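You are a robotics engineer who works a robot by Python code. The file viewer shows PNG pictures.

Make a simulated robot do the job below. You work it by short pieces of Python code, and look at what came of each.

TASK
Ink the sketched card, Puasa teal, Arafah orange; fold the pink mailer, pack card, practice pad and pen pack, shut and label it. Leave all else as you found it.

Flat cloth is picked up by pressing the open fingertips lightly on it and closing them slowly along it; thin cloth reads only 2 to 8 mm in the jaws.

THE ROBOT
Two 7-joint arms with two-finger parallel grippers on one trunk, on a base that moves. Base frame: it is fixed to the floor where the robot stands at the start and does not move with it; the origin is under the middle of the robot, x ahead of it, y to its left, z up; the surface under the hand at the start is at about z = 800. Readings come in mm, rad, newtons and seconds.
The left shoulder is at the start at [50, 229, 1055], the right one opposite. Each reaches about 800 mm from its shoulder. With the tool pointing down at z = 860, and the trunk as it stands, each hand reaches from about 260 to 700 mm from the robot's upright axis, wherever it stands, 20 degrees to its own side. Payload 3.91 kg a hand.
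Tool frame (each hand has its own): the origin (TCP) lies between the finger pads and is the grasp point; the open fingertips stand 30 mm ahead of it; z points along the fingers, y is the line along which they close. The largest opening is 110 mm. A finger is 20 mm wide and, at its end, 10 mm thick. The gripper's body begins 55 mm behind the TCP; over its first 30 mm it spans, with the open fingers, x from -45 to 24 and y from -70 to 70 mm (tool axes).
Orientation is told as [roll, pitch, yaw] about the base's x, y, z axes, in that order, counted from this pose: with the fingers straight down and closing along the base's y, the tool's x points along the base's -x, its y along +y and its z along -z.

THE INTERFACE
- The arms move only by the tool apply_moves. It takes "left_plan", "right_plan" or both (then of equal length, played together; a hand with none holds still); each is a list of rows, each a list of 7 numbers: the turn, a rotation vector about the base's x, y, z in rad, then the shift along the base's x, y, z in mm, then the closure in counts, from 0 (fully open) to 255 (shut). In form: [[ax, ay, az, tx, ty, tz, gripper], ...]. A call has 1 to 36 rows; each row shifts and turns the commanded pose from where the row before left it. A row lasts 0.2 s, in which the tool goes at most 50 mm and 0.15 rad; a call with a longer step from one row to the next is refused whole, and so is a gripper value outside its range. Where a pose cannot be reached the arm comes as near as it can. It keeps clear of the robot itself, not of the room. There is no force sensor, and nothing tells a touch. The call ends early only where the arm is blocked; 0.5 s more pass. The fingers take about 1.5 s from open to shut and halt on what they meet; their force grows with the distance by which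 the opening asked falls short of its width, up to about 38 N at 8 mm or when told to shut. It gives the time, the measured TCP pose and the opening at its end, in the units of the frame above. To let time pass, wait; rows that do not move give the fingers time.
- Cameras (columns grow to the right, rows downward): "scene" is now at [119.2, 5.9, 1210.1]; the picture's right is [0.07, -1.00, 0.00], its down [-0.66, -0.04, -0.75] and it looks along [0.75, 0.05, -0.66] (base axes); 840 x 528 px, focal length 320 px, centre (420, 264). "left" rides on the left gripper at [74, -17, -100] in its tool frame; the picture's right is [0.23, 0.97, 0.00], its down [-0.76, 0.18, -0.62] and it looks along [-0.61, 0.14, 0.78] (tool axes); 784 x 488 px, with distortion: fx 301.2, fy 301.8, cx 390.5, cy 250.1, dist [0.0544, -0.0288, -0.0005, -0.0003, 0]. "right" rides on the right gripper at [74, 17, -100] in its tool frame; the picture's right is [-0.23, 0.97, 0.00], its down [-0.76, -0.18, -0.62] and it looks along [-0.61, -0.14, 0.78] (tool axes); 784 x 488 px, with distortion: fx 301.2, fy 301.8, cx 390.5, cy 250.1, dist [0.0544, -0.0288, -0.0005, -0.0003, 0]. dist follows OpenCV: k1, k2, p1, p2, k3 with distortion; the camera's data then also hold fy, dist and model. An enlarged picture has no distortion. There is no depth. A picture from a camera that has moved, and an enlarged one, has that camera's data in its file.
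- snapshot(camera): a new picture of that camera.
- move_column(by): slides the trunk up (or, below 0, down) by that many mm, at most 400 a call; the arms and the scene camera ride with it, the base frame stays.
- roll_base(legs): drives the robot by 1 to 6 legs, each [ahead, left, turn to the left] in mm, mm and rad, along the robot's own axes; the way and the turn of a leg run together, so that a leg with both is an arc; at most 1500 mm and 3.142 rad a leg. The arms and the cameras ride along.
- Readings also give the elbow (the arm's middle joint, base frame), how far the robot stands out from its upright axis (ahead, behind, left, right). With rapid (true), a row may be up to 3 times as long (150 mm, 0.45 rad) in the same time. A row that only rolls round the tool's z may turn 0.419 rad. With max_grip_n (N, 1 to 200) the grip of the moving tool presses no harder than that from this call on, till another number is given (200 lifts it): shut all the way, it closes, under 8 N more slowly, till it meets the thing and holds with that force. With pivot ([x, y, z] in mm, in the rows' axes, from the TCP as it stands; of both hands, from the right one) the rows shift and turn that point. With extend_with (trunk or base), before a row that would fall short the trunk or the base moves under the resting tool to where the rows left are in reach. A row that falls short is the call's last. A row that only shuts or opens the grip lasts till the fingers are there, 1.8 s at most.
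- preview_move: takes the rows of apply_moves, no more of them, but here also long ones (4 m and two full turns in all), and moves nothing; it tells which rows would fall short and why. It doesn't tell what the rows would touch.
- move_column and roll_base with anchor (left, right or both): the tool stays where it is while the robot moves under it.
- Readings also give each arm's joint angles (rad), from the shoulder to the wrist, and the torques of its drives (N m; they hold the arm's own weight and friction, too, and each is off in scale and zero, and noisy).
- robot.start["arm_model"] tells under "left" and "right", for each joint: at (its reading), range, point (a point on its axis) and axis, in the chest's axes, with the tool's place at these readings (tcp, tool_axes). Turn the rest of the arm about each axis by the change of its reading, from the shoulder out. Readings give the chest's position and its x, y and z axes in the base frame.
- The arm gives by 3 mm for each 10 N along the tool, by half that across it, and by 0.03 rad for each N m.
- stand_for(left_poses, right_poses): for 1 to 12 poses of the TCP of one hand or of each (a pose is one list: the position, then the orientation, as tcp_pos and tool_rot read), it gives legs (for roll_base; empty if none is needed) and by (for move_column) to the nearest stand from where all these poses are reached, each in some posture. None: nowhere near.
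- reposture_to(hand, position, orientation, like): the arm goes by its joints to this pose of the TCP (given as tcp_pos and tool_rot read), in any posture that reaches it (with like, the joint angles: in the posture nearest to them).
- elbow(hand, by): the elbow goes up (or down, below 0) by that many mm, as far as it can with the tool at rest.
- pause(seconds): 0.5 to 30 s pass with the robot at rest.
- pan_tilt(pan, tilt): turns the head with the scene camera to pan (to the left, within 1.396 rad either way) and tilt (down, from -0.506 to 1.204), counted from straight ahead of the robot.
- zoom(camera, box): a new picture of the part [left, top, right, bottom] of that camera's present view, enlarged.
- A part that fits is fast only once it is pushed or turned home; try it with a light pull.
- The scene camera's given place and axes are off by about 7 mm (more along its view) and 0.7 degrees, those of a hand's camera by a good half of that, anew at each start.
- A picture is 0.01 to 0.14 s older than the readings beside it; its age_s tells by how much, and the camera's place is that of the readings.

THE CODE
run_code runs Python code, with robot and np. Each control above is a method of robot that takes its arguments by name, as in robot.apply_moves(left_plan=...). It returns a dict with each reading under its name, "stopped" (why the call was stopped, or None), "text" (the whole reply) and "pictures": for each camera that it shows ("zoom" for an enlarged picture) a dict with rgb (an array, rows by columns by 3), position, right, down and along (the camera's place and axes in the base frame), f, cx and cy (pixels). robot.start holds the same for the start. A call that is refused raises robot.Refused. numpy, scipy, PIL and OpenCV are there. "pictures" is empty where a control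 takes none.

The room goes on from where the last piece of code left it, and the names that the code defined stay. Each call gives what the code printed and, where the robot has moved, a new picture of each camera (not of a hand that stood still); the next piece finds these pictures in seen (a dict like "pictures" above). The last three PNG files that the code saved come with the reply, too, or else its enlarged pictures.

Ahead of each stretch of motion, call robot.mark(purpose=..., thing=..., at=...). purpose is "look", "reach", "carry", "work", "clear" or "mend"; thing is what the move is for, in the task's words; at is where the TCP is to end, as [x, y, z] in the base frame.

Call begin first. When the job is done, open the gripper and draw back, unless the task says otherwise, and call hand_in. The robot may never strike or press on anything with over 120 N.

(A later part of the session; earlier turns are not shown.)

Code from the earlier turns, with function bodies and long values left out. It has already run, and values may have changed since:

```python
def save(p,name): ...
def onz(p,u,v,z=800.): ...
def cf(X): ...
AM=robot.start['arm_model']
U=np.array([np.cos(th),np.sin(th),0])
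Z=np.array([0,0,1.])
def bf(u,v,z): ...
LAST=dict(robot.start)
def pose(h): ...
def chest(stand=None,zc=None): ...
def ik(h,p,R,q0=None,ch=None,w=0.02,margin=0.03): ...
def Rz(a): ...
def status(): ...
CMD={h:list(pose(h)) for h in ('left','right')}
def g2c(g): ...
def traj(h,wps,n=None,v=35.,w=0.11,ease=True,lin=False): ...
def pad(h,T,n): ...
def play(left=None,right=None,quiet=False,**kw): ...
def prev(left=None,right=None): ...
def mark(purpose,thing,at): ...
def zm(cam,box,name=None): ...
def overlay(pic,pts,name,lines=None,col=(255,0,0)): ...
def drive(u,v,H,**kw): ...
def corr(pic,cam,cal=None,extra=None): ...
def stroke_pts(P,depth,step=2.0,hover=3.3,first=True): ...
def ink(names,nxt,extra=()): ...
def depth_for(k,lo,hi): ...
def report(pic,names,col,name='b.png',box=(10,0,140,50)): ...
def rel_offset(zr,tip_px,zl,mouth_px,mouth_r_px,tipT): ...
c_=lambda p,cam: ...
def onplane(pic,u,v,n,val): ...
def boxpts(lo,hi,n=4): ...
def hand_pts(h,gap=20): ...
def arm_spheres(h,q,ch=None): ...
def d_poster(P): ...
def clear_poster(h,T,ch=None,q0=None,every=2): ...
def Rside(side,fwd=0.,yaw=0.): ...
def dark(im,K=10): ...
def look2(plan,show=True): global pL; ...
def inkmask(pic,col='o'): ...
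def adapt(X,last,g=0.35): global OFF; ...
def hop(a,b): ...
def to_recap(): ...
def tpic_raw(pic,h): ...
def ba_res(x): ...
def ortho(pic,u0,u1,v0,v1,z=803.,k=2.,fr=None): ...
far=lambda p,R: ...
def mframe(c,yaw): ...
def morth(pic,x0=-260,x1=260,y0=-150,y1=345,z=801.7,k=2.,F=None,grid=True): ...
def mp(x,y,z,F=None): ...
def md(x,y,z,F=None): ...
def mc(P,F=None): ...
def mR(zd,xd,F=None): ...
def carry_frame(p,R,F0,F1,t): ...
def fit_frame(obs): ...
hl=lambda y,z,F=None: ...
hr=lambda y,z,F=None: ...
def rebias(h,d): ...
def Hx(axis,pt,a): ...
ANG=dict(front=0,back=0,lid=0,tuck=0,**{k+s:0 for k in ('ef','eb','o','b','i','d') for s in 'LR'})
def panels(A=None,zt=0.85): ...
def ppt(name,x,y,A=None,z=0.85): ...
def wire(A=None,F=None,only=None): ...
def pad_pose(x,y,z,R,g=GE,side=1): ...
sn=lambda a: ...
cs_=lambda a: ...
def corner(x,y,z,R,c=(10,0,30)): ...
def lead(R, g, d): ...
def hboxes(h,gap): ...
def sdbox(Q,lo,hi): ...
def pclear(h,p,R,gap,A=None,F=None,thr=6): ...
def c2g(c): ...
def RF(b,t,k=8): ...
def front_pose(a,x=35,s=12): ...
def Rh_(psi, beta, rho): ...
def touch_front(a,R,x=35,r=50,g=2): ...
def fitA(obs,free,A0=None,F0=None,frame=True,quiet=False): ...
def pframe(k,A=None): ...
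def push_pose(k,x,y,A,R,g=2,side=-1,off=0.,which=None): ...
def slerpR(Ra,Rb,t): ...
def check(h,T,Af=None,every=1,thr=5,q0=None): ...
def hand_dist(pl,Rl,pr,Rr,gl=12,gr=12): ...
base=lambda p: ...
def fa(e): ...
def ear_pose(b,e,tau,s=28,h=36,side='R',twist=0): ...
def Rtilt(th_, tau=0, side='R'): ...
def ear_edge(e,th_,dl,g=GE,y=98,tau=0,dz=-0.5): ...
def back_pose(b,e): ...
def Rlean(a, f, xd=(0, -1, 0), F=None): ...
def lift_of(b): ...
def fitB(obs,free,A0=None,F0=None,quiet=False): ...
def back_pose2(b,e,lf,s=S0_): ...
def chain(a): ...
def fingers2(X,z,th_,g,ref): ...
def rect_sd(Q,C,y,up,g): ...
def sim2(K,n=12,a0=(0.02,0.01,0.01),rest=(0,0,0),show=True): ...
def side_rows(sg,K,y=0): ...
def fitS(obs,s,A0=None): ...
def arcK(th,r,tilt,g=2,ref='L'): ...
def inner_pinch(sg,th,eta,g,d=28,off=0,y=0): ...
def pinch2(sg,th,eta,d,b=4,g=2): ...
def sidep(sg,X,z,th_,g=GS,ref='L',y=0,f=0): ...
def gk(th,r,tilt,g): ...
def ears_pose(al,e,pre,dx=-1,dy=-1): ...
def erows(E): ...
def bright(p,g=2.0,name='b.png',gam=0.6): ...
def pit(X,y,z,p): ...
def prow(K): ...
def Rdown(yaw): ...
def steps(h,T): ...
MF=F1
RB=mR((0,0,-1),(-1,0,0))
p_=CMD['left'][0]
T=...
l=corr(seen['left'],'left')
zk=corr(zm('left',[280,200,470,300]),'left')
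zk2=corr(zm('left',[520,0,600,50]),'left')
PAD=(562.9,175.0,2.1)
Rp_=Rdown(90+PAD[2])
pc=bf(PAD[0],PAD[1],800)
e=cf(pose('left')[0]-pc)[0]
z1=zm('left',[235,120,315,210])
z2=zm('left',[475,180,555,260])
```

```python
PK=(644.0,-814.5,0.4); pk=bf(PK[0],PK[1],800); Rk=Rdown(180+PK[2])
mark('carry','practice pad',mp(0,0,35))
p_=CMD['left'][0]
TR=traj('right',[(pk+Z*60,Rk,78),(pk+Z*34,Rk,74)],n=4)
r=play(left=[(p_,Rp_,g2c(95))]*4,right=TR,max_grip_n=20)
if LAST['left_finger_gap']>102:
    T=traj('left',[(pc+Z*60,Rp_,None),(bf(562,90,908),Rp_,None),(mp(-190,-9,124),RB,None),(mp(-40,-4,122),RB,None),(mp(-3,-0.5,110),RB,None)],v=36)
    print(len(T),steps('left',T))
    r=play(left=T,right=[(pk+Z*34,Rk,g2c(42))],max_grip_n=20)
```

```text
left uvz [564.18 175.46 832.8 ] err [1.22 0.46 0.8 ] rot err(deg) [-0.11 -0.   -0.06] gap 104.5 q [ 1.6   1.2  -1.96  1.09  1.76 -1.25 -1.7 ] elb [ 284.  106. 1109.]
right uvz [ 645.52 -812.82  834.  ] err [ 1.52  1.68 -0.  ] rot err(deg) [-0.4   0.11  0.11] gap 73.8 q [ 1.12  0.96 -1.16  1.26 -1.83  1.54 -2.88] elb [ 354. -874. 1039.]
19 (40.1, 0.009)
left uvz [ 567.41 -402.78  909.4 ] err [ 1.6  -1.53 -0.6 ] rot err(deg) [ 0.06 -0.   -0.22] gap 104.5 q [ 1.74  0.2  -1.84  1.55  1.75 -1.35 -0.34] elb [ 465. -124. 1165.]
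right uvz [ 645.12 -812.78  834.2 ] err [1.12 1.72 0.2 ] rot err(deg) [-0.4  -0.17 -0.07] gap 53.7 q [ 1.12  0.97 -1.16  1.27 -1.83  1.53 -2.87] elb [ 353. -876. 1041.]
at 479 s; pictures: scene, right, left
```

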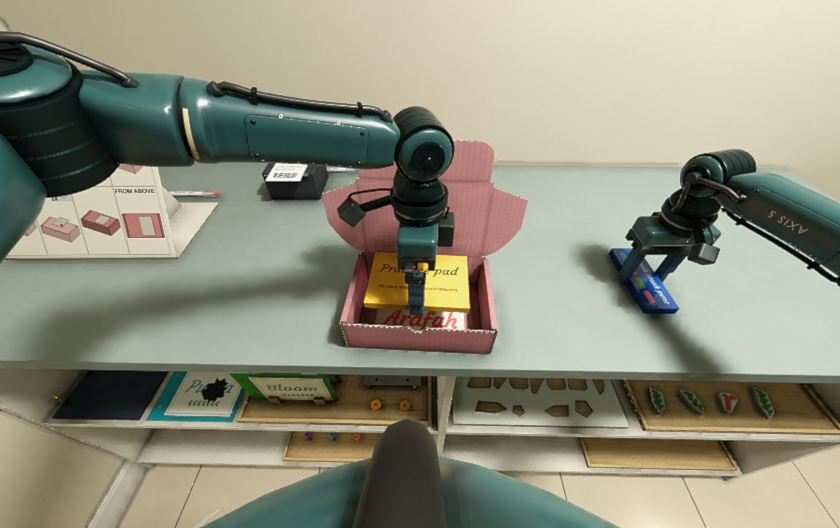

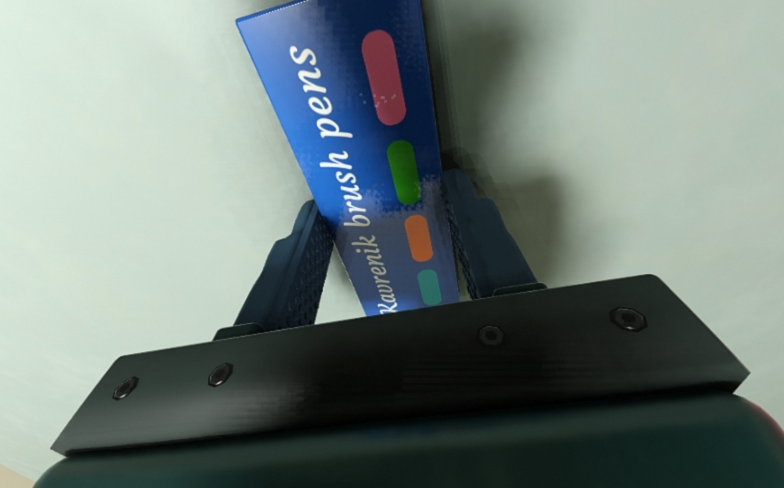

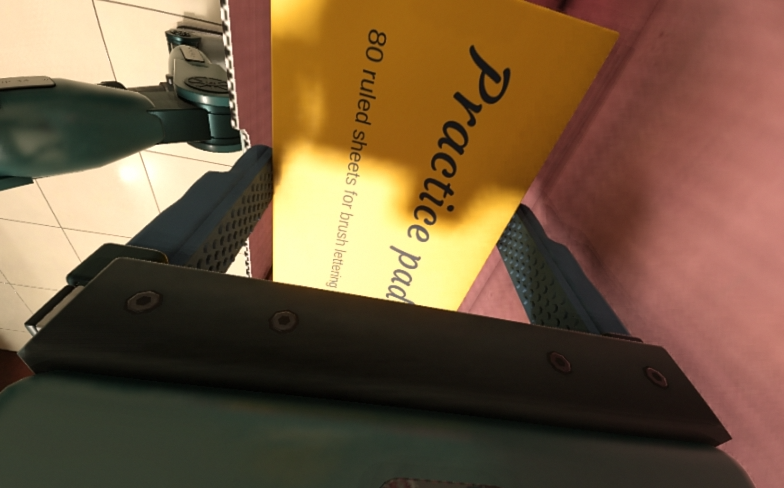

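```python
mark('carry','practice pad',mp(0,-0.8,35))
T=[(p,R,g2c(95)) for p,R,g in traj('left',[(mp(-1,-1,80),RB,None),(mp(0,-0.8,34.3),RB,None)],n=6)]
r=play(left=T,max_grip_n=20)
print([ (j['range']) for j in AM['right']['joints']] if 'joints' in AM['right'] else AM['right'].keys())
```

```text
left uvz [ 565.53 -404.17  835.6 ] err [0.15 0.07 1.3 ] rot err(deg) [-0.06  0.   -0.22] gap 104.6 q [ 1.63  0.17 -1.92  1.51  1.66 -1.23 -0.33] elb [ 468. -136. 1121.]
dict_keys(['at', 'range', 'point', 'axis', 'slides', 'tcp', 'tool_axes'])
at 480 s; pictures: scene, left
```

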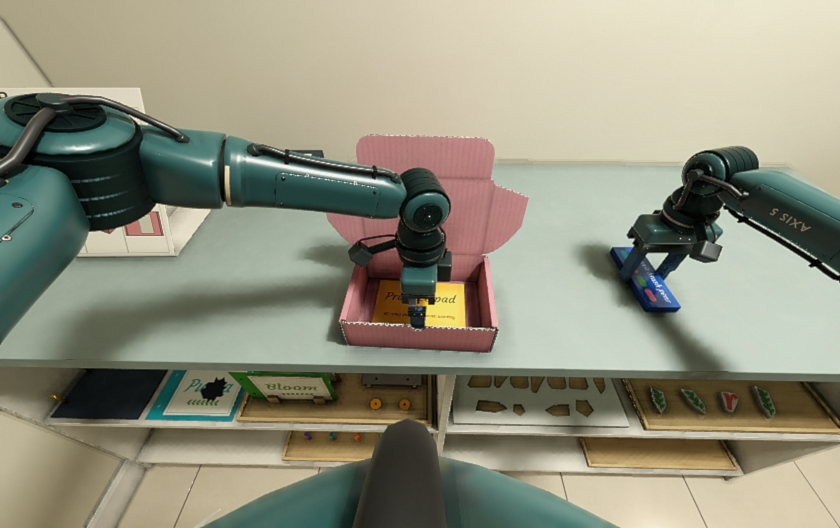

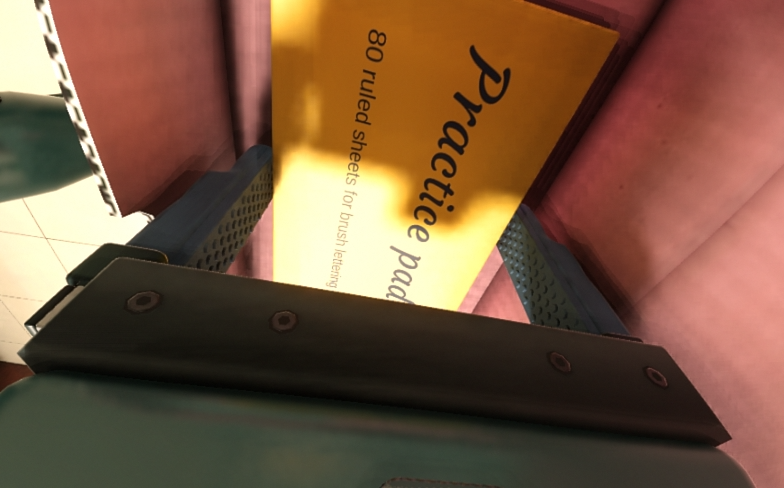

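```python
print(np.round(AM['right']['range'],2).tolist(), np.round(AM['left']['range'],2).tolist())
def fpose(sg,A,s=100.,d=36.,off=0.):
    f,Rp=pframe('dR' if sg>0 else 'dL',A); zt=-Rp[:,1]; xt=sg*Rp[:,0]
    return f(sg*(100.2+d),136.8+s+30,0.85+off),np.stack([xt,np.cross(zt,xt),zt],1)
def tpose(sg,A,d=30.,ov=22.,off=0.):
    f,Rp=pframe('tuck',A); zt=-sg*Rp[:,0]; xt=-Rp[:,1]
    return f(sg*(95.6-ov+30),276.8+d,0.85+off),np.stack([xt,np.cross(zt,xt),zt],1)
def Apsi(psi,**k): return {**ANG,'lid':180-ANG['back']-psi,**k}
c0,C0=chest()
def seq(h,poses,q,ch,show=True):
    out=[]
    for i in range(len(poses)-1):
        (pa,Ra),(pb,Rb)=poses[i],poses[i+1]
        for t in np.linspace(0,1,7)[1:]:
            q,e,er,pts=ik(h,pa+(pb-pa)*t,slerpR(Ra,Rb,t),q,ch)
        if show: print('  ',h,i+1,q.round(2),'e',round(e,1),round(er,3),'elb',cf(pts[3]).round(),'wr',cf(pts[5]).round())
    return q
for du,dz in ((0,0),(0,90),(-60,0),(40,130)):
    ch=(c0+U*du+Z*dz,C0); print(du,dz)
    for h,sg in (('left',-1),('right',1)):
        P_=[pose(h)]+([(mp(0,0,50),mR((0,0,-1),(1,0,0)))] if sg>0 else [])+[fpose(sg,Apsi(95.7)),fpose(sg,Apsi(95.7,dL=93,dR=93)),fpose(sg,Apsi(38,dL=90,dR=90)),tpose(sg,Apsi(38)),tpose(sg,Apsi(38,tuck=100)),tpose(sg,Apsi(17,tuck=98))]
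        seq(h,P_,np.array(LAST[h+'_joint angles']),ch)
```

```text
[[-1.15, 2.97], [-0.4, 2.57], [-2.57, 2.57], [0.03, 2.51], [-2.86, 2.86], [-2.01, 2.01], [-3.0, 3.0]] [[-1.15, 2.97], [-0.4, 2.57], [-2.57, 2.57], [0.03, 2.51], [-2.86, 2.86], [-2.01, 2.01], [-3.0, 3.0]]
0 0
   left 1 [ 1.83  0.35 -1.79  1.16  1.91 -1.63 -0.86] e 0.0 0.0 elb [ 446.  -81. 1183.] wr [ 678. -273. 1184.]
   left 2 [ 1.96  0.32 -1.94  1.33  2.07 -1.51  0.89] e 0.0 0.0 elb [ 438.  -89. 1219.] wr [ 641. -309. 1188.]
   left 3 [ 1.88  0.47 -2.19  2.41  0.53 -1.44  2.13] e 0.0 0.0 elb [ 430.  -43. 1186.] wr [ 371. -295. 1034.]
   left 4 [ 1.92  0.84 -2.54  1.88 -2.46 -0.98  2.88] e 0.0 0.0 elb [ 362.   53. 1169.] wr [ 519. -108.  970.]
   left 5 [ 1.52  0.94 -2.12  1.76 -2.78 -0.91  1.3 ] e 0.0 0.0 elb [ 351.   69. 1090.] wr [ 529. -109.  925.]
   left 6 [ 1.35  0.92 -2.05  1.71 -2.83 -0.92  0.9 ] e 0.0 0.0 elb [ 348.   66. 1057.] wr [ 515. -108.  877.]
   right 1 [ 1.82  0.17 -2.1   1.74 -1.57  1.05 -2.97] e 19.3 0.207 elb [ 472. -663. 1177.] wr [ 516. -403. 1033.]
   right 2 [ 1.83  0.57 -1.72  1.79 -1.57  1.52 -2.97] e 61.4 0.556 elb [ 437. -778. 1178.] wr [ 557. -502. 1167.]
   right 3 [ 1.56  0.44 -1.31  1.44 -1.52  1.87 -2.01] e 0.0 0.0 elb [ 462. -741. 1113.] wr [ 632. -506. 1188.]
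   right 4 [ 1.38  0.6  -1.73  2.44 -2.75  1.81 -1.31] e 0.0 0.0 elb [ 435. -786. 1056.] wr [ 362. -496. 1034.]
   right 5 [ 2.46 -0.37 -2.5   2.48 -2.83  1.45 -1.18] e 111.1 1.086 elb [ 359. -505. 1321.] wr [ 323. -477. 1024.]
   right 6 [ 2.36 -0.37 -2.54  2.48 -2.83  1.46 -2.97] e 105.5 1.118 elb [ 380. -505. 1300.] wr [ 318. -483. 1007.]
   right 7 [ 2.28 -0.37 -2.54  2.48 -2.83  1.54 -2.97] e 116.5 1.174 elb [ 394. -505. 1283.] wr [ 310. -483.  995.]
0 90
   left 1 [ 1.7   0.35 -1.86  1.19  1.84 -1.47 -0.85] e 0.0 0.0 elb [ 453.  -79. 1233.] wr [ 678. -273. 1184.]
   left 2 [ 1.81  0.32 -1.99  1.36  1.96 -1.36  0.92] e 0.0 0.0 elb [ 451.  -89. 1264.] wr [ 641. -309. 1188.]
   left 3 [ 1.59  0.44 -2.28  2.27  0.24 -1.47  2.17] e 0.0 0.0 elb [ 444.  -51. 1194.] wr [ 371. -295. 1034.]
   left 4 [ 1.67  0.73 -2.54  1.7  -2.42 -1.07  2.69] e 0.0 0.0 elb [ 393.   29. 1206.] wr [ 519. -108.  970.]
   left 5 [ 1.31  0.81 -2.14  1.54 -2.74 -1.01  1.13] e 0.0 0.0 elb [ 371.   42. 1132.] wr [ 529. -109.  925.]
   left 6 [ 1.15  0.77 -2.06  1.44 -2.8  -1.04  0.75] e 0.0 0.0 elb [ 364.   33. 1095.] wr [ 515. -108.  877.]
   right 1 [ 1.77  0.02 -2.38  1.62 -1.57  0.75 -2.97] e 15.4 0.176 elb [ 477. -617. 1247.] wr [ 521. -408. 1035.]
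   right 2 [ 2.18  0.31 -2.54  1.88 -1.59  0.69 -2.97] e 44.8 0.508 elb [ 427. -711. 1357.] wr [ 543. -528. 1150.]
   right 3 [ 1.57  0.47 -1.6   1.47 -1.49  1.58 -2.03] e 0.0 0.0 elb [ 458. -750. 1198.] wr [ 632. -506. 1188.]
   right 4 [ 1.57  0.41 -2.26  2.29 -2.83  1.62 -0.87] e 0.0 0.0 elb [ 464. -735. 1186.] wr [ 362. -496. 1034.]
   right 5 [ 2.26 -0.37 -2.54  2.48 -2.83  1.44 -1.36] e 110.6 1.121 elb [ 398. -505. 1368.] wr [ 307. -483. 1082.]
   right 6 [ 2.22 -0.37 -2.54  2.48 -2.83  1.44 -2.97] e 131.3 1.133 elb [ 404. -505. 1359.] wr [ 303. -483. 1077.]
   right 7 [ 2.16 -0.37 -2.54  2.48 -2.83  1.5  -2.97] e 152.7 1.224 elb [ 413. -504. 1345.] wr [ 295. -483. 1069.]
-60 0
   left 1 [ 1.77  0.12 -1.78  0.64  1.88 -1.7  -1.13] e 0.0 0.0 elb [ 404. -150. 1166.] wr [ 678. -273. 1184.]
   left 2 [ 1.86  0.17 -1.88  0.93  2.01 -1.61  0.69] e 0.0 0.0 elb [ 396. -134. 1191.] wr [ 641. -309. 1188.]
   left 3 [ 1.81  0.54 -2.1   2.22  0.53 -1.31  1.94] e 0.0 0.0 elb [ 365.  -25. 1165.] wr [ 371. -295. 1034.]
   left 4 [ 1.89  0.69 -2.54  1.63 -2.39 -1.12  2.94] e 0.0 0.0 elb [ 335.   18. 1171.] wr [ 519. -108.  970.]
   left 5 [ 1.55  0.78 -2.15  1.51 -2.71 -1.04  1.35] e 0.0 0.0 elb [ 326.   36. 1094.] wr [ 529. -109.  925.]
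   left 6 [ 1.39  0.78 -2.08  1.46 -2.77 -1.05  0.96] e 0.0 0.0 elb [ 322.   35. 1059.] wr [ 515. -108.  877.]
   right 1 [ 1.87  0.11 -2.22  1.62 -1.57  0.92 -2.97] e 28.9 0.319 elb [ 410. -645. 1190.] wr [ 488. -405. 1026.]
   right 2 [ 2.13  0.43 -2.23  1.74 -1.57  1.03 -2.97] e 63.1 0.679 elb [ 363. -742. 1254.] wr [ 516. -510. 1138.]
   right 3 [ 1.62  0.31 -1.39  1.09 -1.54  1.83 -2.23] e 0.0 0.0 elb [ 413. -703. 1130.] wr [ 632. -506. 1188.]
   right 4 [ 1.4   0.63 -1.69  2.26 -2.72  1.63 -1.42] e 0.0 0.0 elb [ 372. -795. 1063.] wr [ 362. -496. 1034.]
   right 5 [ 1.57  1.01 -2.    1.78 -2.83 -0.8  -2.97] e 7.1 0.077 elb [ 297. -881. 1103.] wr [ 499. -695.  981.]
   right 6 [ 2.46 -0.37 -2.54  2.48 -2.83  1.38 -2.95] e 132.8 1.119 elb [ 300. -506. 1320.] wr [ 268. -482. 1022.]
   right 7 [ 2.38 -0.37 -2.54  2.48 -2.83  1.45 -2.97] e 143.4 1.162 elb [ 315. -505. 1305.] wr [ 261. -483. 1011.]
40 130
   left 1 [ 1.67  0.43 -1.91  1.4   1.79 -1.36 -0.72] e 0.0 0.0 elb [ 485.  -56. 1263.] wr [ 678. -273. 1184.]
   left 2 [ 1.78  0.37 -2.03  1.55  1.87 -1.26  1.05] e 0.0 0.0 elb [ 488.  -72. 1292.] wr [ 641. -309. 1188.]
   left 3 [ 1.45  0.38 -2.35  2.27  0.11 -1.59  2.26] e 0.0 0.0 elb [ 487.  -67. 1192.] wr [ 371. -295. 1034.]
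   left 4 [ 1.55  0.76 -2.54  1.74 -2.44 -1.04  2.56] e 0.0 0.0 elb [ 427.   35. 1218.] wr [ 519. -108.  970.]
   left 5 [ 1.19  0.82 -2.13  1.57 -2.76 -0.99  1.02] e 0.0 0.0 elb [ 397.   45. 1148.] wr [ 529. -109.  925.]
   left 6 [ 1.02  0.78 -2.05  1.44 -2.81 -1.04  0.65] e 0.0 0.0 elb [ 389.   34. 1111.] wr [ 515. -108.  877.]
   right 1 [ 1.7  -0.03 -2.43  1.62 -1.57  0.7  -2.97] e 8.3 0.096 elb [ 519. -604. 1264.] wr [ 542. -407. 1039.]
   right 2 [ 2.11  0.32 -2.54  1.94 -1.62  0.7  -2.97] e 36.6 0.409 elb [ 475. -715. 1380.] wr [ 566. -530. 1161.]
   right 3 [ 1.54  0.53 -1.69  1.65 -1.52  1.48 -1.91] e 0.0 0.0 elb [ 490. -768. 1228.] wr [ 632. -506. 1188.]
   right 4 [ 1.56  0.19 -2.48  2.28 -2.83  1.68 -0.58] e 0.0 0.0 elb [ 518. -671. 1222.] wr [ 362. -496. 1034.]
   right 5 [ 2.11 -0.37 -2.54  2.48 -2.83  1.47 -1.48] e 107.3 1.126 elb [ 460. -504. 1372.] wr [ 328. -483. 1103.]
   right 6 [ 2.1  -0.37 -2.54  2.48 -2.83  1.48 -2.97] e 131.0 1.152 elb [ 462. -504. 1369.] wr [ 326. -483. 1101.]
   right 7 [ 2.05 -0.37 -2.54  2.48 -2.83  1.53 -2.97] e 157.4 1.265 elb [ 468. -504. 1356.] wr [ 319. -484. 1095.]
at 480 s; pictures: none, as the robot has not moved
```

```python
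def fpose(sg,A,s=100.,d=36.,off=0.):
    f,Rp=pframe('dR' if sg>0 else 'dL',A); zt=-Rp[:,1]; xt=-Rp[:,0]
    return f(sg*(100.2+d),136.8+s+30,0.85+off),np.stack([xt,np.cross(zt,xt),zt],1)
def tpose(sg,A,d=30.,ov=22.,off=0.,gam=0.):
    f,Rp=pframe('tuck',A); zt=-sg*Rp[:,0]*cs_(gam)-Rp[:,1]*sn(gam); xt=-Rp[:,1]*cs_(gam)+sg*Rp[:,0]*sn(gam)
    return f(sg*(95.6-ov),276.8+d,0.85+off)-30*zt,np.stack([xt,np.cross(zt,xt),zt],1)
for du,dz in ((-60,0),(0,90),(-60,60)):
    ch=(c0+U*du+Z*dz,C0); print(du,dz)
    h,sg='right',1
    P_=[pose(h),(mp(0,0,50),mR((0,0,-1),(-1,0,0))),fpose(sg,Apsi(95.7)),fpose(sg,Apsi(95.7,dL=93,dR=93)),fpose(sg,Apsi(38,dL=90,dR=90)),tpose(sg,Apsi(38)),tpose(sg,Apsi(38,tuck=100)),tpose(sg,Apsi(17,tuck=98))]
    seq(h,P_,np.array(LAST[h+'_joint angles']),ch)
```

```text
-60 0
   right 1 [ 1.19  0.14 -1.21  1.27 -2.03  1.73 -0.48] e 0.0 0.0 elb [ 401. -652. 1002.] wr [ 566. -404. 1040.]
   right 2 [ 1.5   0.26 -1.09  0.89 -1.87  1.96 -0.92] e 0.0 0.0 elb [ 416. -688. 1099.] wr [ 666. -545. 1184.]
   right 3 [ 1.49  0.27 -1.11  1.09 -1.78  1.98  0.9 ] e 0.0 0.0 elb [ 415. -691. 1093.] wr [ 632. -506. 1188.]
   right 4 [ 1.23  0.64 -1.51  2.26 -2.79  1.69  1.59] e 0.0 0.0 elb [ 360. -796. 1023.] wr [ 362. -496. 1034.]
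   right 5 [ 0.54  0.84 -0.63  1.79 -0.72  0.93  0.87] e 0.0 0.0 elb [ 240. -852.  932.] wr [ 494. -695.  970.]
   right 6 [ 0.36  0.58 -0.35  1.67 -1.01  1.16 -0.82] e 0.0 0.0 elb [ 225. -794.  870.] wr [ 503. -695.  925.]
   right 7 [ 0.26  0.51 -0.31  1.62 -1.06  1.21 -1.26] e 0.0 0.0 elb [ 202. -778.  851.] wr [ 489. -695.  877.]
0 90
   right 1 [ 0.93  0.19 -1.21  1.44 -2.23  1.67 -0.4 ] e 0.0 0.0 elb [ 422. -668. 1022.] wr [ 566. -404. 1040.]
   right 2 [ 1.2   0.41 -1.    1.33 -1.94  1.94 -0.72] e 0.0 0.0 elb [ 448. -735. 1104.] wr [ 666. -545. 1184.]
   right 3 [ 1.16  0.37 -0.99  1.47 -1.93  1.98  1.06] e 0.0 0.0 elb [ 448. -723. 1092.] wr [ 632. -506. 1188.]
   right 4 [ 1.57  0.41 -2.26  2.29 -2.83  1.62  2.27] e 0.0 0.0 elb [ 464. -735. 1186.] wr [ 362. -496. 1034.]
   right 5 [ 1.61  0.9  -2.45  1.84 -2.43 -0.91  2.63] e 0.0 0.0 elb [ 380. -863. 1192.] wr [ 494. -695.  970.]
   right 6 [ 1.22  0.94 -2.04  1.68 -2.72 -0.87  1.06] e 0.0 0.0 elb [ 359. -868. 1124.] wr [ 503. -695.  925.]
   right 7 [ 1.05  0.89 -1.97  1.58 -2.77 -0.91  0.67] e 0.0 0.0 elb [ 354. -858. 1090.] wr [ 489. -695.  877.]
-60 60
   right 1 [ 1.08  0.12 -1.21  1.2  -2.13  1.64 -0.54] e 0.0 0.0 elb [ 388. -646. 1031.] wr [ 566. -404. 1040.]
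   right 2 [ 1.38  0.27 -1.07  0.93 -1.94  1.89 -0.92] e 0.0 0.0 elb [ 412. -692. 1122.] wr [ 666. -545. 1184.]
   right 3 [ 1.29  0.24 -0.97  1.12 -2.    1.98  0.86] e 0.0 0.0 elb [ 408. -685. 1098.] wr [ 632. -506. 1188.]
   right 4 [ 1.41  0.59 -1.91  2.18 -2.83  1.53  1.88] e 0.0 0.0 elb [ 378. -783. 1120.] wr [ 362. -496. 1034.]
   right 5 [ 0.66  0.91 -0.98  1.68 -0.43  0.87  0.5 ] e 0.0 0.0 elb [ 250. -865. 1016.] wr [ 494. -695.  970.]
   right 6 [ 0.42  0.69 -0.63  1.53 -0.76  1.06 -1.13] e 0.0 0.0 elb [ 230. -818.  951.] wr [ 503. -695.  925.]
   right 7 [ 0.32  0.61 -0.58  1.45 -0.82  1.12 -1.55] e 0.0 0.0 elb [ 213. -801.  929.] wr [ 489. -695.  877.]
at 480 s; pictures: none, as the robot has not moved
```

```python
RBr=mR((0,0,-1),(-1,0,0))
def lidseq(sg):
    L_=[fpose(sg,Apsi(95.7),s=135),fpose(sg,Apsi(95.7))]+[fpose(sg,Apsi(95.7,dL=a,dR=a)) for a in (30,60,93)]+[fpose(sg,Apsi(p_,dL=91,dR=91)) for p_ in (80,65,52,44,38)]
    return L_
PL=[(mp(0,0,120),RB),(mp(-136,20,240),RB),(mp(-136,20,240),RB),(mp(-136,20,240),RB),(mp(-136,20,240),RB)]+lidseq(-1)
PR=[(pk+Z*120,Rk),(mp(200,5,135),slerpR(Rk,RBr,.5)),(mp(0,5,130),RBr),(mp(0,5,48),RBr),(mp(60,5,150),RBr)]+lidseq(1)
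e_=PR[-1]; t0=tpose(1,Apsi(38))
PR+=[(e_[0]-e_[1][:,2]*40+md(30,0,0),e_[1]),(mp(200,-70,190),slerpR(e_[1],t0[1],0.5)),tpose(1,Apsi(38),ov=-25),t0]+[tpose(1,Apsi(38,tuck=a)) for a in (30,65,100)]+[tpose(1,Apsi(17,tuck=98))]
r=prev(left=pad('left',[(p,R,0.) for p,R in PL],len(PR)),right=[(p,R,0.) for p,R in PR]); 
```

```text
right hand would fall short: row 16, 17, 18 (row 16: joint 4 at its end (1 is at the shoulder); short by 27.0 mm and 0.0 rad; another posture of the arm reaches the last pose; with extend_with the robot looks for a place from which the rows are in reach)
at 480 s; pictures: scene
```

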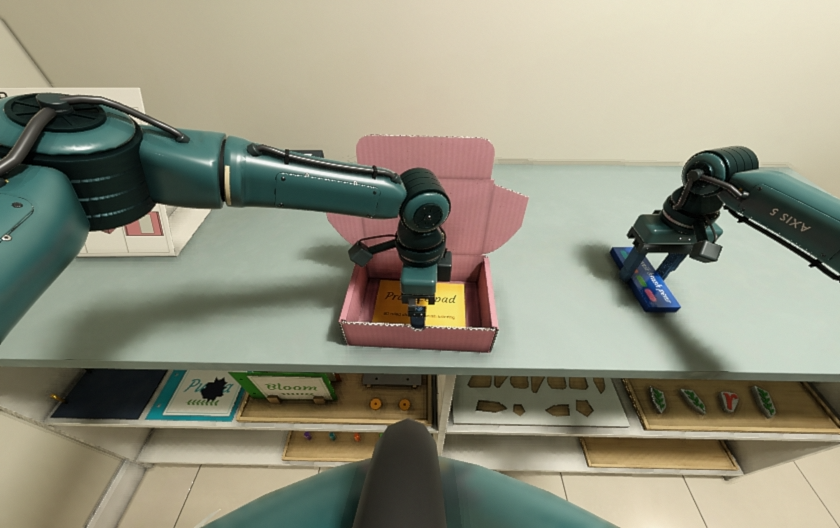

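```python
mark('clear','practice pad',mp(-150,20,200))
p_=CMD['left'][0]
r=play(left=[(p_,RB,g2c(109))],quiet=True,max_grip_n=20); print(LAST['left_finger_gap'])
TL=traj('left',[(mp(0,-0.8,75),RB,109),(mp(-8,-2,115),RB,108),(mp(-100,5,190),RB,70),(mp(-150,25,235),RB,44)],n=9)
TR=[(p,R,g2c(42)) for p,R,g in traj('right',[(pk+Z*70,Rk,None),(bf(640,-770,925),slerpR(Rk,RBr,0.25),None)],n=9)]
print(steps('left',TL),steps('right',TR)); q=check('left',TL,thr=6)
r=play(left=TL,right=TR,max_grip_n=20)
mark('carry','pen pack',pose('right')[0]-U*55)
r=drive(62.6,-403.1,1.4); status()
```

```text
108.5
(36.8, 0.0) (20.6, 0.065)
0 [ 0. -1. 51.] [ 1.66  0.17 -1.91  1.51  1.68 -1.26 -0.32] e 0.0 elb z 1132 {'f-b:front': 1.9, 'f+b:back': 4.1, 'f+b:lid': 4.7} hands 303
1 [-1. -1. 85.] [ 1.72  0.18 -1.87  1.54  1.73 -1.31 -0.33] e 0.0 elb z 1150 {} hands 304
2 [ -9.  -2. 117.] [ 1.77  0.22 -1.83  1.57  1.77 -1.36 -0.34] e 0.0 elb z 1167 {} hands 315
3 [-28.  -1. 141.] [ 1.81  0.28 -1.81  1.6   1.8  -1.4  -0.37] e 0.0 elb z 1179 {} hands 338
4 [-57.   2. 161.] [ 1.85  0.36 -1.8   1.63  1.82 -1.43 -0.42] e 0.0 elb z 1188 {} hands 370
5 [-88.   4. 181.] [ 1.88  0.45 -1.79  1.66  1.85 -1.47 -0.47] e 0.0 elb z 1195 {} hands 405
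6 [-114.    8.  202.] [ 1.92  0.51 -1.77  1.65  1.87 -1.52 -0.53] e 0.0 elb z 1202 {} hands 434
7 [-138.   19.  224.] [ 1.95  0.55 -1.76  1.6   1.89 -1.57 -0.61] e 0.0 elb z 1208 {} hands 458
8 [-150.   25.  235.] [ 1.96  0.56 -1.76  1.57  1.9  -1.6  -0.66] e 0.0 elb z 1210 {} hands 470
left uvz [ 598.34 -254.58 1035.1 ] err [0.66 0.92 0.1 ] rot err(deg) [-0.29 -0.16 -0.16] gap 68.6 q [ 1.95  0.58 -1.76  1.58  1.89 -1.59 -0.66] elb [ 411.  -19. 1211.]
right uvz [ 639.72 -769.65  923.9 ] err [-0.28  0.35 -1.1 ] rot err(deg) [-0.57  0.12  0.12] gap 53.7 q [ 1.24  0.95 -1.08  1.42 -1.8   1.76 -2.32] elb [ 364. -874. 1063.]
t 484.4 stop None stand [  61.35 -406.96] 1.2 chest z 1116.1
left uvz [ 543.84 -255.72 1035.2 ] z [-0. -0. -1.] y [ 1.   -0.05 -0.  ] gap 43.7 q [ 1.95  0.57 -1.76  1.58  1.89 -1.59 -0.66] elb [ 356.39  -19.29 1212.9 ]
right uvz [ 585.65 -771.34  925.2 ] z [-0.   -0.01 -1.  ] y [ 0.38  0.92 -0.01] gap 53.7 q [ 1.24  0.95 -1.08  1.42 -1.8   1.76 -2.32] elb [ 310.48 -873.08 1061.3 ]
at 484 s; pictures: scene, right, left
```

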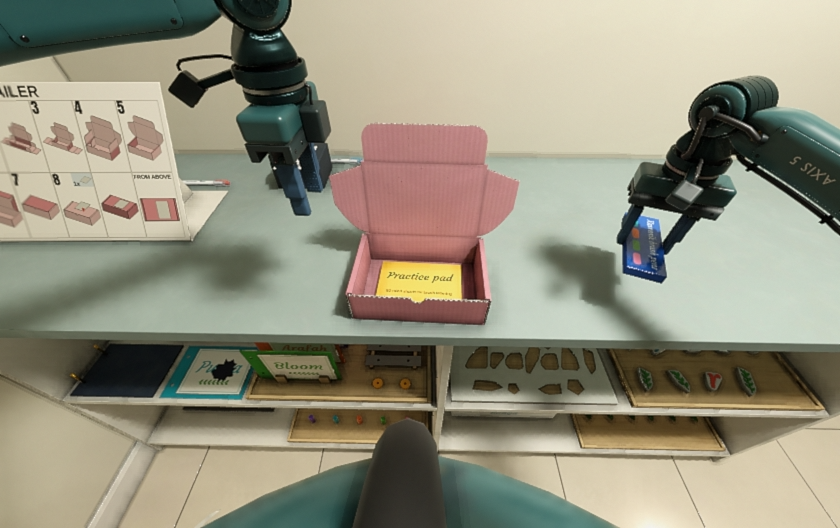

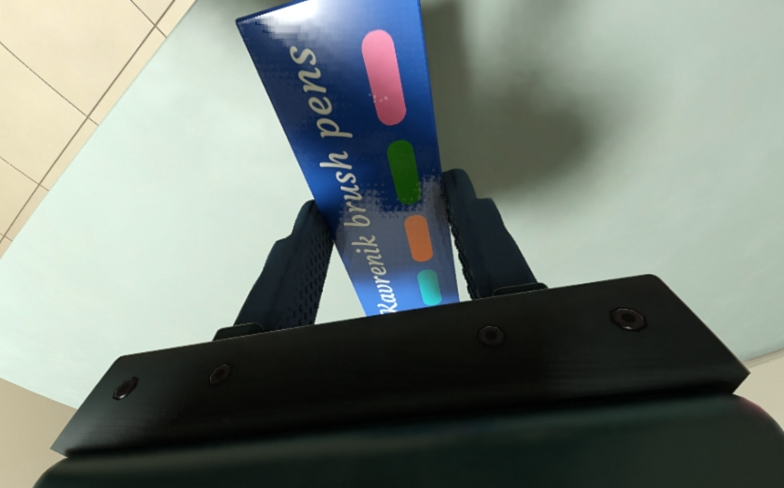

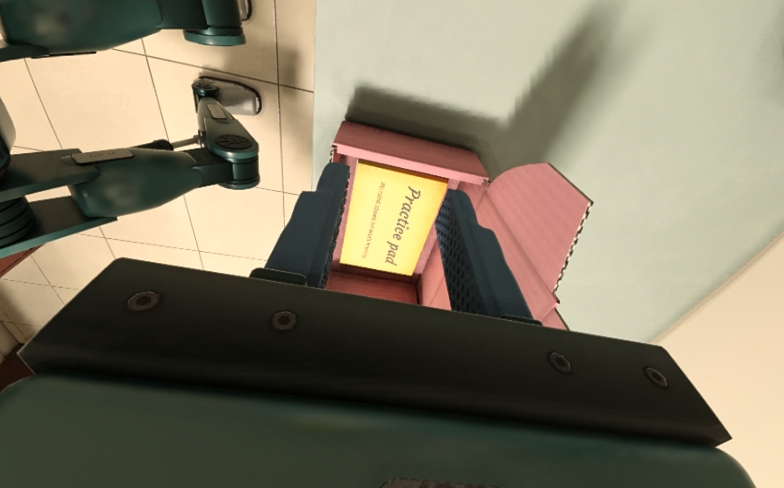

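```python
zf=corr(zm('scene',[320,115,530,330]),'scene'); overlay(zf,[],'z1.png',wire(ANG,MF,['front','back','lid','tuck','dR','dL','bL','bR']))
zl=corr(zm('left',[310,100,620,340]),'left'); overlay(zl,[],'z2.png',wire(ANG,MF,['front','back','lid','tuck','dL','bL','oL']))
save(zl,'z3.png')
```

```text
at 484 s; pictures: z1.png, z2.png, z3.png
```

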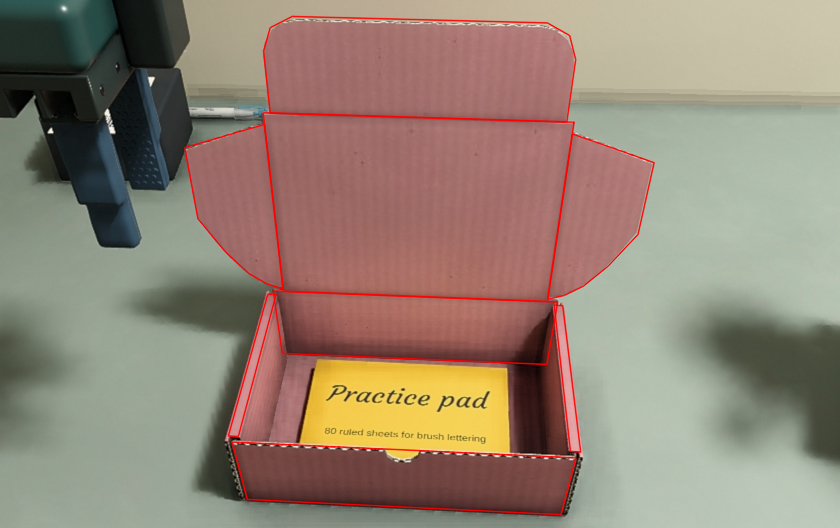

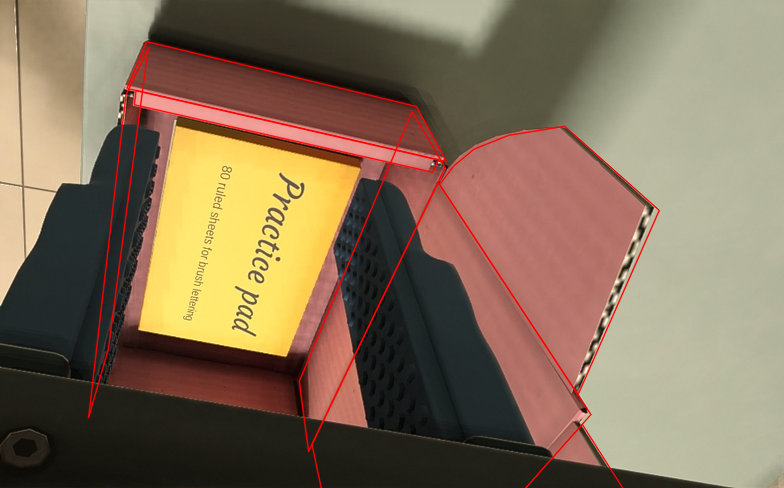

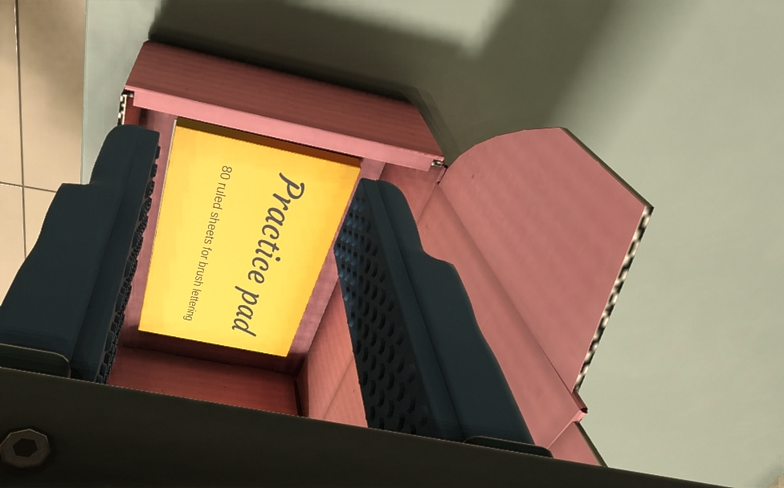

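```python
obs=[(zf,(241,498),'floor',(-112.3,-73.2,0.5)),(zf,(566,516),'floor',(112.3,-73.2,0.5)),(zf,(265,114),'lid',(-100.2,276.8,1.7)),(zf,(574,123),'lid',(100.2,276.8,1.7)),(zf,(187,150),'dL',(-156.2,251,1.7)),(zf,(654,163),'dR',(156.2,251,1.7)),(zf,(233,443),'front',(-108,-136.8,0.85)),(zf,(576,459),'front',(108,-136.8,0.85)),
 (zl,(649,206),'dL',(-156.2,251,0.85)),(zl,(562,128),'dL',(-156.2,197,0.85)),(zl,(585,411),'lid',(-100.2,276.8,0.85)),(zl,(146,41),'floor',(-112.3,-73.2,1)),(zl,(411,104),'floor',(-112.3,73.2,1)),(zl,(443,158),'oL',(-176.8,73.2,0.85)),(zl,(125,87),'oL',(-176.8,-73.2,0.85))]
F1,A1=fitA(obs,['front','lid']); MF=F1; ANG.update({k:float(v) for k,v in A1.items()})
PSI0=180-ANG['back']-ANG['lid']; print(PSI0)
RB=RBr=mR((0,0,-1),(-1,0,0))
TR=[(p,R,g2c(42)) for p,R,g in traj('right',[(mp(200,-2,128),slerpR(Rk,RBr,0.75),None),(mp(50,2,124),RBr,None),(mp(3,4,105),RBr,None),(mp(0,5,47.5),RBr,None)],v=36,w=0.12)]
TL=traj('left',[(*fpose(-1,ANG,s=140),36)],n=len(TR))
print(len(TR),steps('right',TR)); q=check('right',[(p,R,g2c(54)) for p,R,g in TR],thr=10,every=2)
print(hand_dist(TL[-1][0],TL[-1][1],TR[-1][0],TR[-1][1],36,54)[0],min(hand_dist(a[0],a[1],b[0],b[1],40,54)[0] for a,b in zip(TL,TR)))
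print(prev(left=TL,right=TR)['text'][:50])
```

```text
centre [ 565.6 -404.6] yaw -2.33 {'front': np.float64(88.3), 'lid': np.float64(-3.1)} res [-0.1  3.4  1.7  0.7 -3.1  0.3  0.1  0.4 -3.7 -0.8  0.3  0.7 -1.   0.3  0.4 -0.6  2.9  2.8 -2.  -2.9 -1.3  2.4 -1.5 -1.4  4.2  0.1  1.1  2.9 -0.7  1.6]
95.10296418000245
15 (38.3, 0.119)
0 [357.  31. 127.] [ 1.24  0.95 -1.07  1.45 -1.79  1.77 -2.23] e 0.0 elb z 1062 {} hands 378
2 [315.  15. 128.] [ 1.22  0.92 -1.06  1.57 -1.78  1.79 -1.85] e 0.0 elb z 1056 {} hands 317
4 [264.   4. 128.] [ 1.21  0.84 -1.06  1.65 -1.79  1.82 -1.47] e 0.0 elb z 1048 {} hands 255
6 [208.  -2. 128.] [ 1.22  0.72 -1.07  1.67 -1.82  1.85 -1.1 ] e 0.0 elb z 1040 {} hands 194
8 [142.  -1. 127.] [ 1.24  0.54 -1.09  1.61 -1.86  1.87 -0.79] e 0.0 elb z 1035 {} hands 131
10 [ 67.   1. 125.] [ 1.27  0.34 -1.14  1.48 -1.9   1.86 -0.52] e 0.0 elb z 1036 {} hands 71
12 [  3.   4. 103.] [ 1.28  0.15 -1.2   1.31 -1.95  1.8  -0.45] e 0.0 elb z 1033 {} hands 27
14 [-0.  5. 48.] [ 1.2   0.15 -1.25  1.27 -2.01  1.69 -0.48] e 0.0 elb z 1009 {} hands 33
32.38402304261051 17.69010871449382
every row is in reach
every row is in reach
at 484 s; pictures: scene
```

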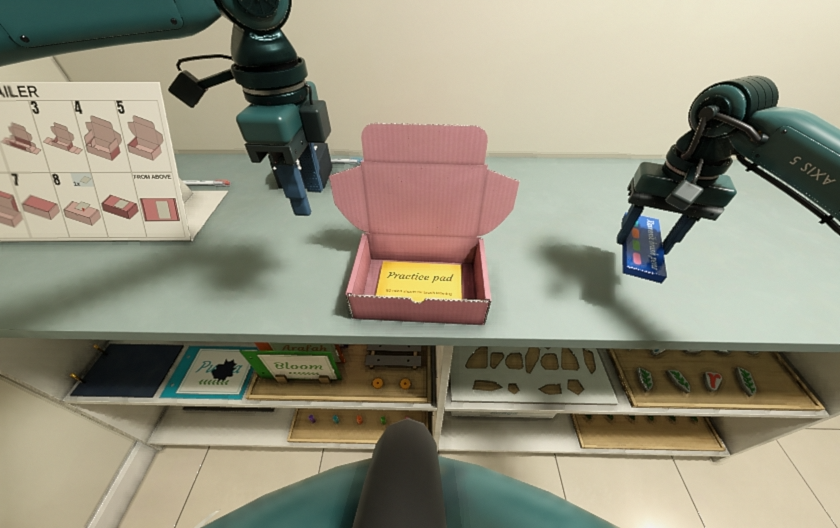

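```python
TR=[(p,R,g2c(42)) for p,R,g in traj('right',[(mp(200,-2,128),slerpR(Rk,RBr,0.75),None),(mp(50,1,122),RBr,None),(mp(8,3,103),RBr,None),(mp(5,4,47.5),RBr,None)],v=36,w=0.12)]
TL=pad('left',traj('left',[(*fpose(-1,ANG,s=138),36)],n=7),len(TR))
print(min(hand_dist(a[0],a[1],b[0],b[1],40,54)[0] for a,b in zip(TL,TR))); q=check('left',TL[:7],thr=10,every=2)
mark('carry','pen pack',TR[-1][0])
r=play(left=TL,right=TR,max_grip_n=20)
```

```text
24.121135268875584
0 [-146.  -19.  235.] [ 1.94  0.54 -1.76  1.53  1.89 -1.6  -0.68] e 0.0 elb z 1212 {} hands 391
2 [-142.   21.  234.] [ 1.9   0.43 -1.76  1.29  1.9  -1.64 -0.8 ] e 0.0 elb z 1207 {} hands 392
4 [-139.   60.  233.] [ 1.86  0.29 -1.77  1.    1.9  -1.69 -0.95] e 0.0 elb z 1199 {} hands 397
6 [-136.   89.  233.] [ 1.82  0.15 -1.77  0.69  1.9  -1.74 -1.1 ] e 0.0 elb z 1190 {} hands 397
left uvz [ 659.9  -269.68 1034.4 ] err [-0.38  2.43  1.46] rot err(deg) [-0.36 -0.39 -0.49] gap 36.2 q [ 1.81  0.15 -1.74  0.68  1.87 -1.75 -1.11] elb [ 407. -145. 1188.]
right uvz [ 567.98 -410.8   848.2 ] err [-1.42 -1.08  0.7 ] rot err(deg) [-0.1   0.41  0.08] gap 53.8 q [ 1.3   0.19 -1.4   1.28 -1.85  1.61 -0.44] elb [ 414. -669. 1037.]
at 489 s; pictures: scene, right, left
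```

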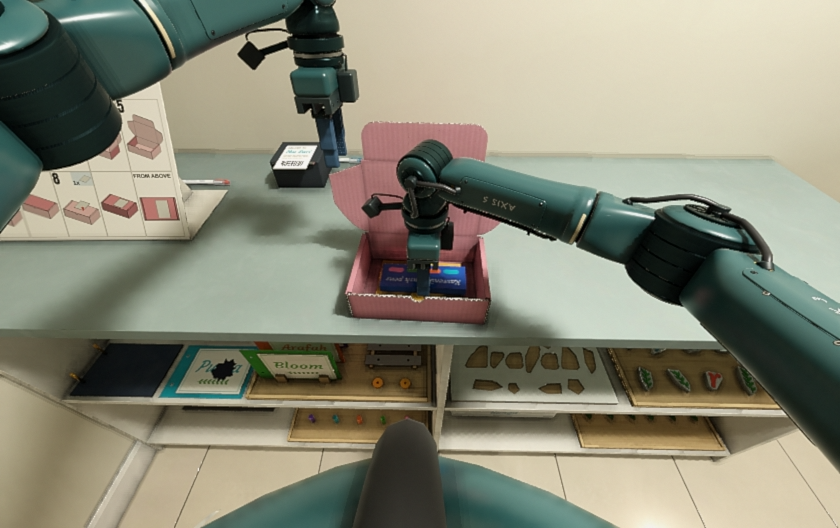

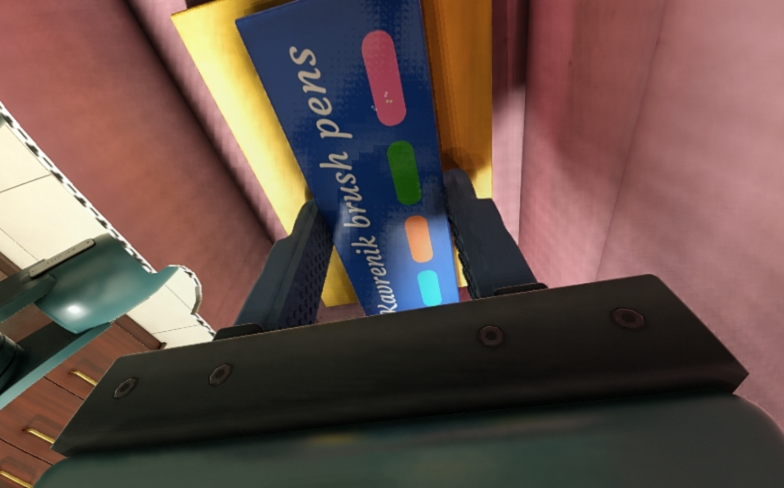

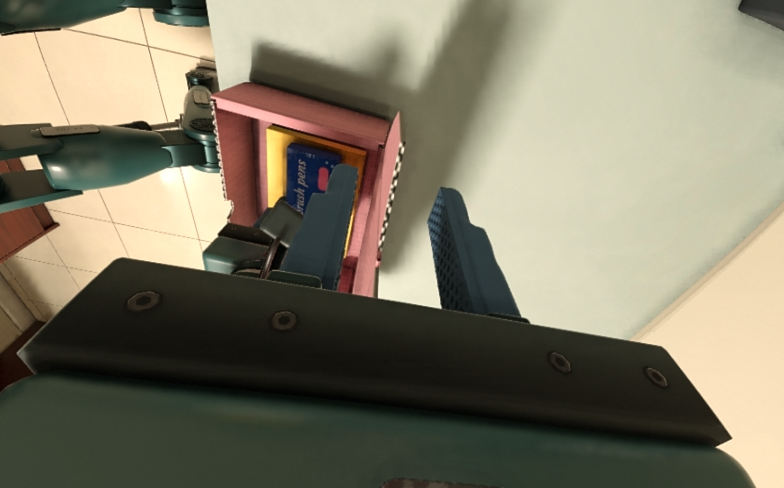

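```python
mark('clear','pen pack',mp(10,2,115))
p_=CMD['right'][0]
r=play(right=[(p_,RBr,g2c(66))],quiet=True,max_grip_n=20)
TR=traj('right',[(mp(6,3,85),RBr,66),(mp(25,2,125),RBr,62),(mp(110,20,205),RBr,40),(mp(134,60,237),fpose(1,ANG)[1],36),(*fpose(1,ANG,s=138),36)],v=36)
print(len(TR),steps('right',TR)); q=check('right',TR,thr=10,every=1)
mark('reach','dust flaps of the mailer',TR[-1][0])
r=play(right=TR,max_grip_n=20)
rr=corr(robot.snapshot(camera='right')['pictures']['right'],'right'); overlay(rr,[],'r.png',wire(ANG,MF,['lid','tuck','dR','bR']))
l=corr(robot.snapshot(camera='left')['pictures']['left'],'left'); overlay(l,[],'l.png',wire(ANG,MF,['lid','tuck','dL','bL']))
```

```text
9 (38.1, 0.051)
0 [ 5.  3. 66.] [ 1.32  0.19 -1.39  1.31 -1.84  1.63 -0.43] e 0.0 elb z 1042 {} hands 26
1 [ 10.   3. 100.] [ 1.38  0.21 -1.36  1.34 -1.8   1.69 -0.42] e 0.0 elb z 1058 {} hands 28
2 [ 29.   2. 131.] [ 1.42  0.27 -1.32  1.39 -1.76  1.75 -0.42] e 0.0 elb z 1072 {} hands 37
3 [ 55.   4. 157.] [ 1.45  0.33 -1.29  1.44 -1.72  1.79 -0.44] e 0.0 elb z 1084 {} hands 46
4 [ 84.  10. 181.] [ 1.48  0.4  -1.26  1.45 -1.69  1.84 -0.48] e 0.0 elb z 1095 {} hands 65
5 [108.  19. 203.] [ 1.52  0.44 -1.24  1.43 -1.66  1.87 -0.54] e 0.0 elb z 1106 {} hands 86
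6 [127.  39. 228.] [ 1.58  0.42 -1.23  1.27 -1.63  1.93 -0.66] e 0.0 elb z 1122 {} hands 103
7 [135.  71. 237.] [ 1.62  0.33 -1.25  1.02 -1.65  1.95 -0.81] e 0.0 elb z 1135 {} hands 111
8 [136.  89. 233.] [ 1.64  0.28 -1.26  0.89 -1.67  1.93 -0.9 ] e 0.0 elb z 1140 {} hands 112
right uvz [ 647.16 -543.07 1031.  ] err [-2.03  1.22 -1.94] rot err(deg) [-0.21  0.46  0.14] gap 35.3 q [ 1.71  0.29 -1.46  0.9  -1.5   1.85 -0.89] elb [ 415. -699. 1161.]
code19:16: RuntimeWarning: invalid value encountered in cast
  uv=proj(pic,L); cv2.polylines(im,[np.round(uv*16).astype(np.int32)],False,col,1,cv2.LINE_AA,4)
at 491 s; pictures: scene, right, r.png, l.png
```

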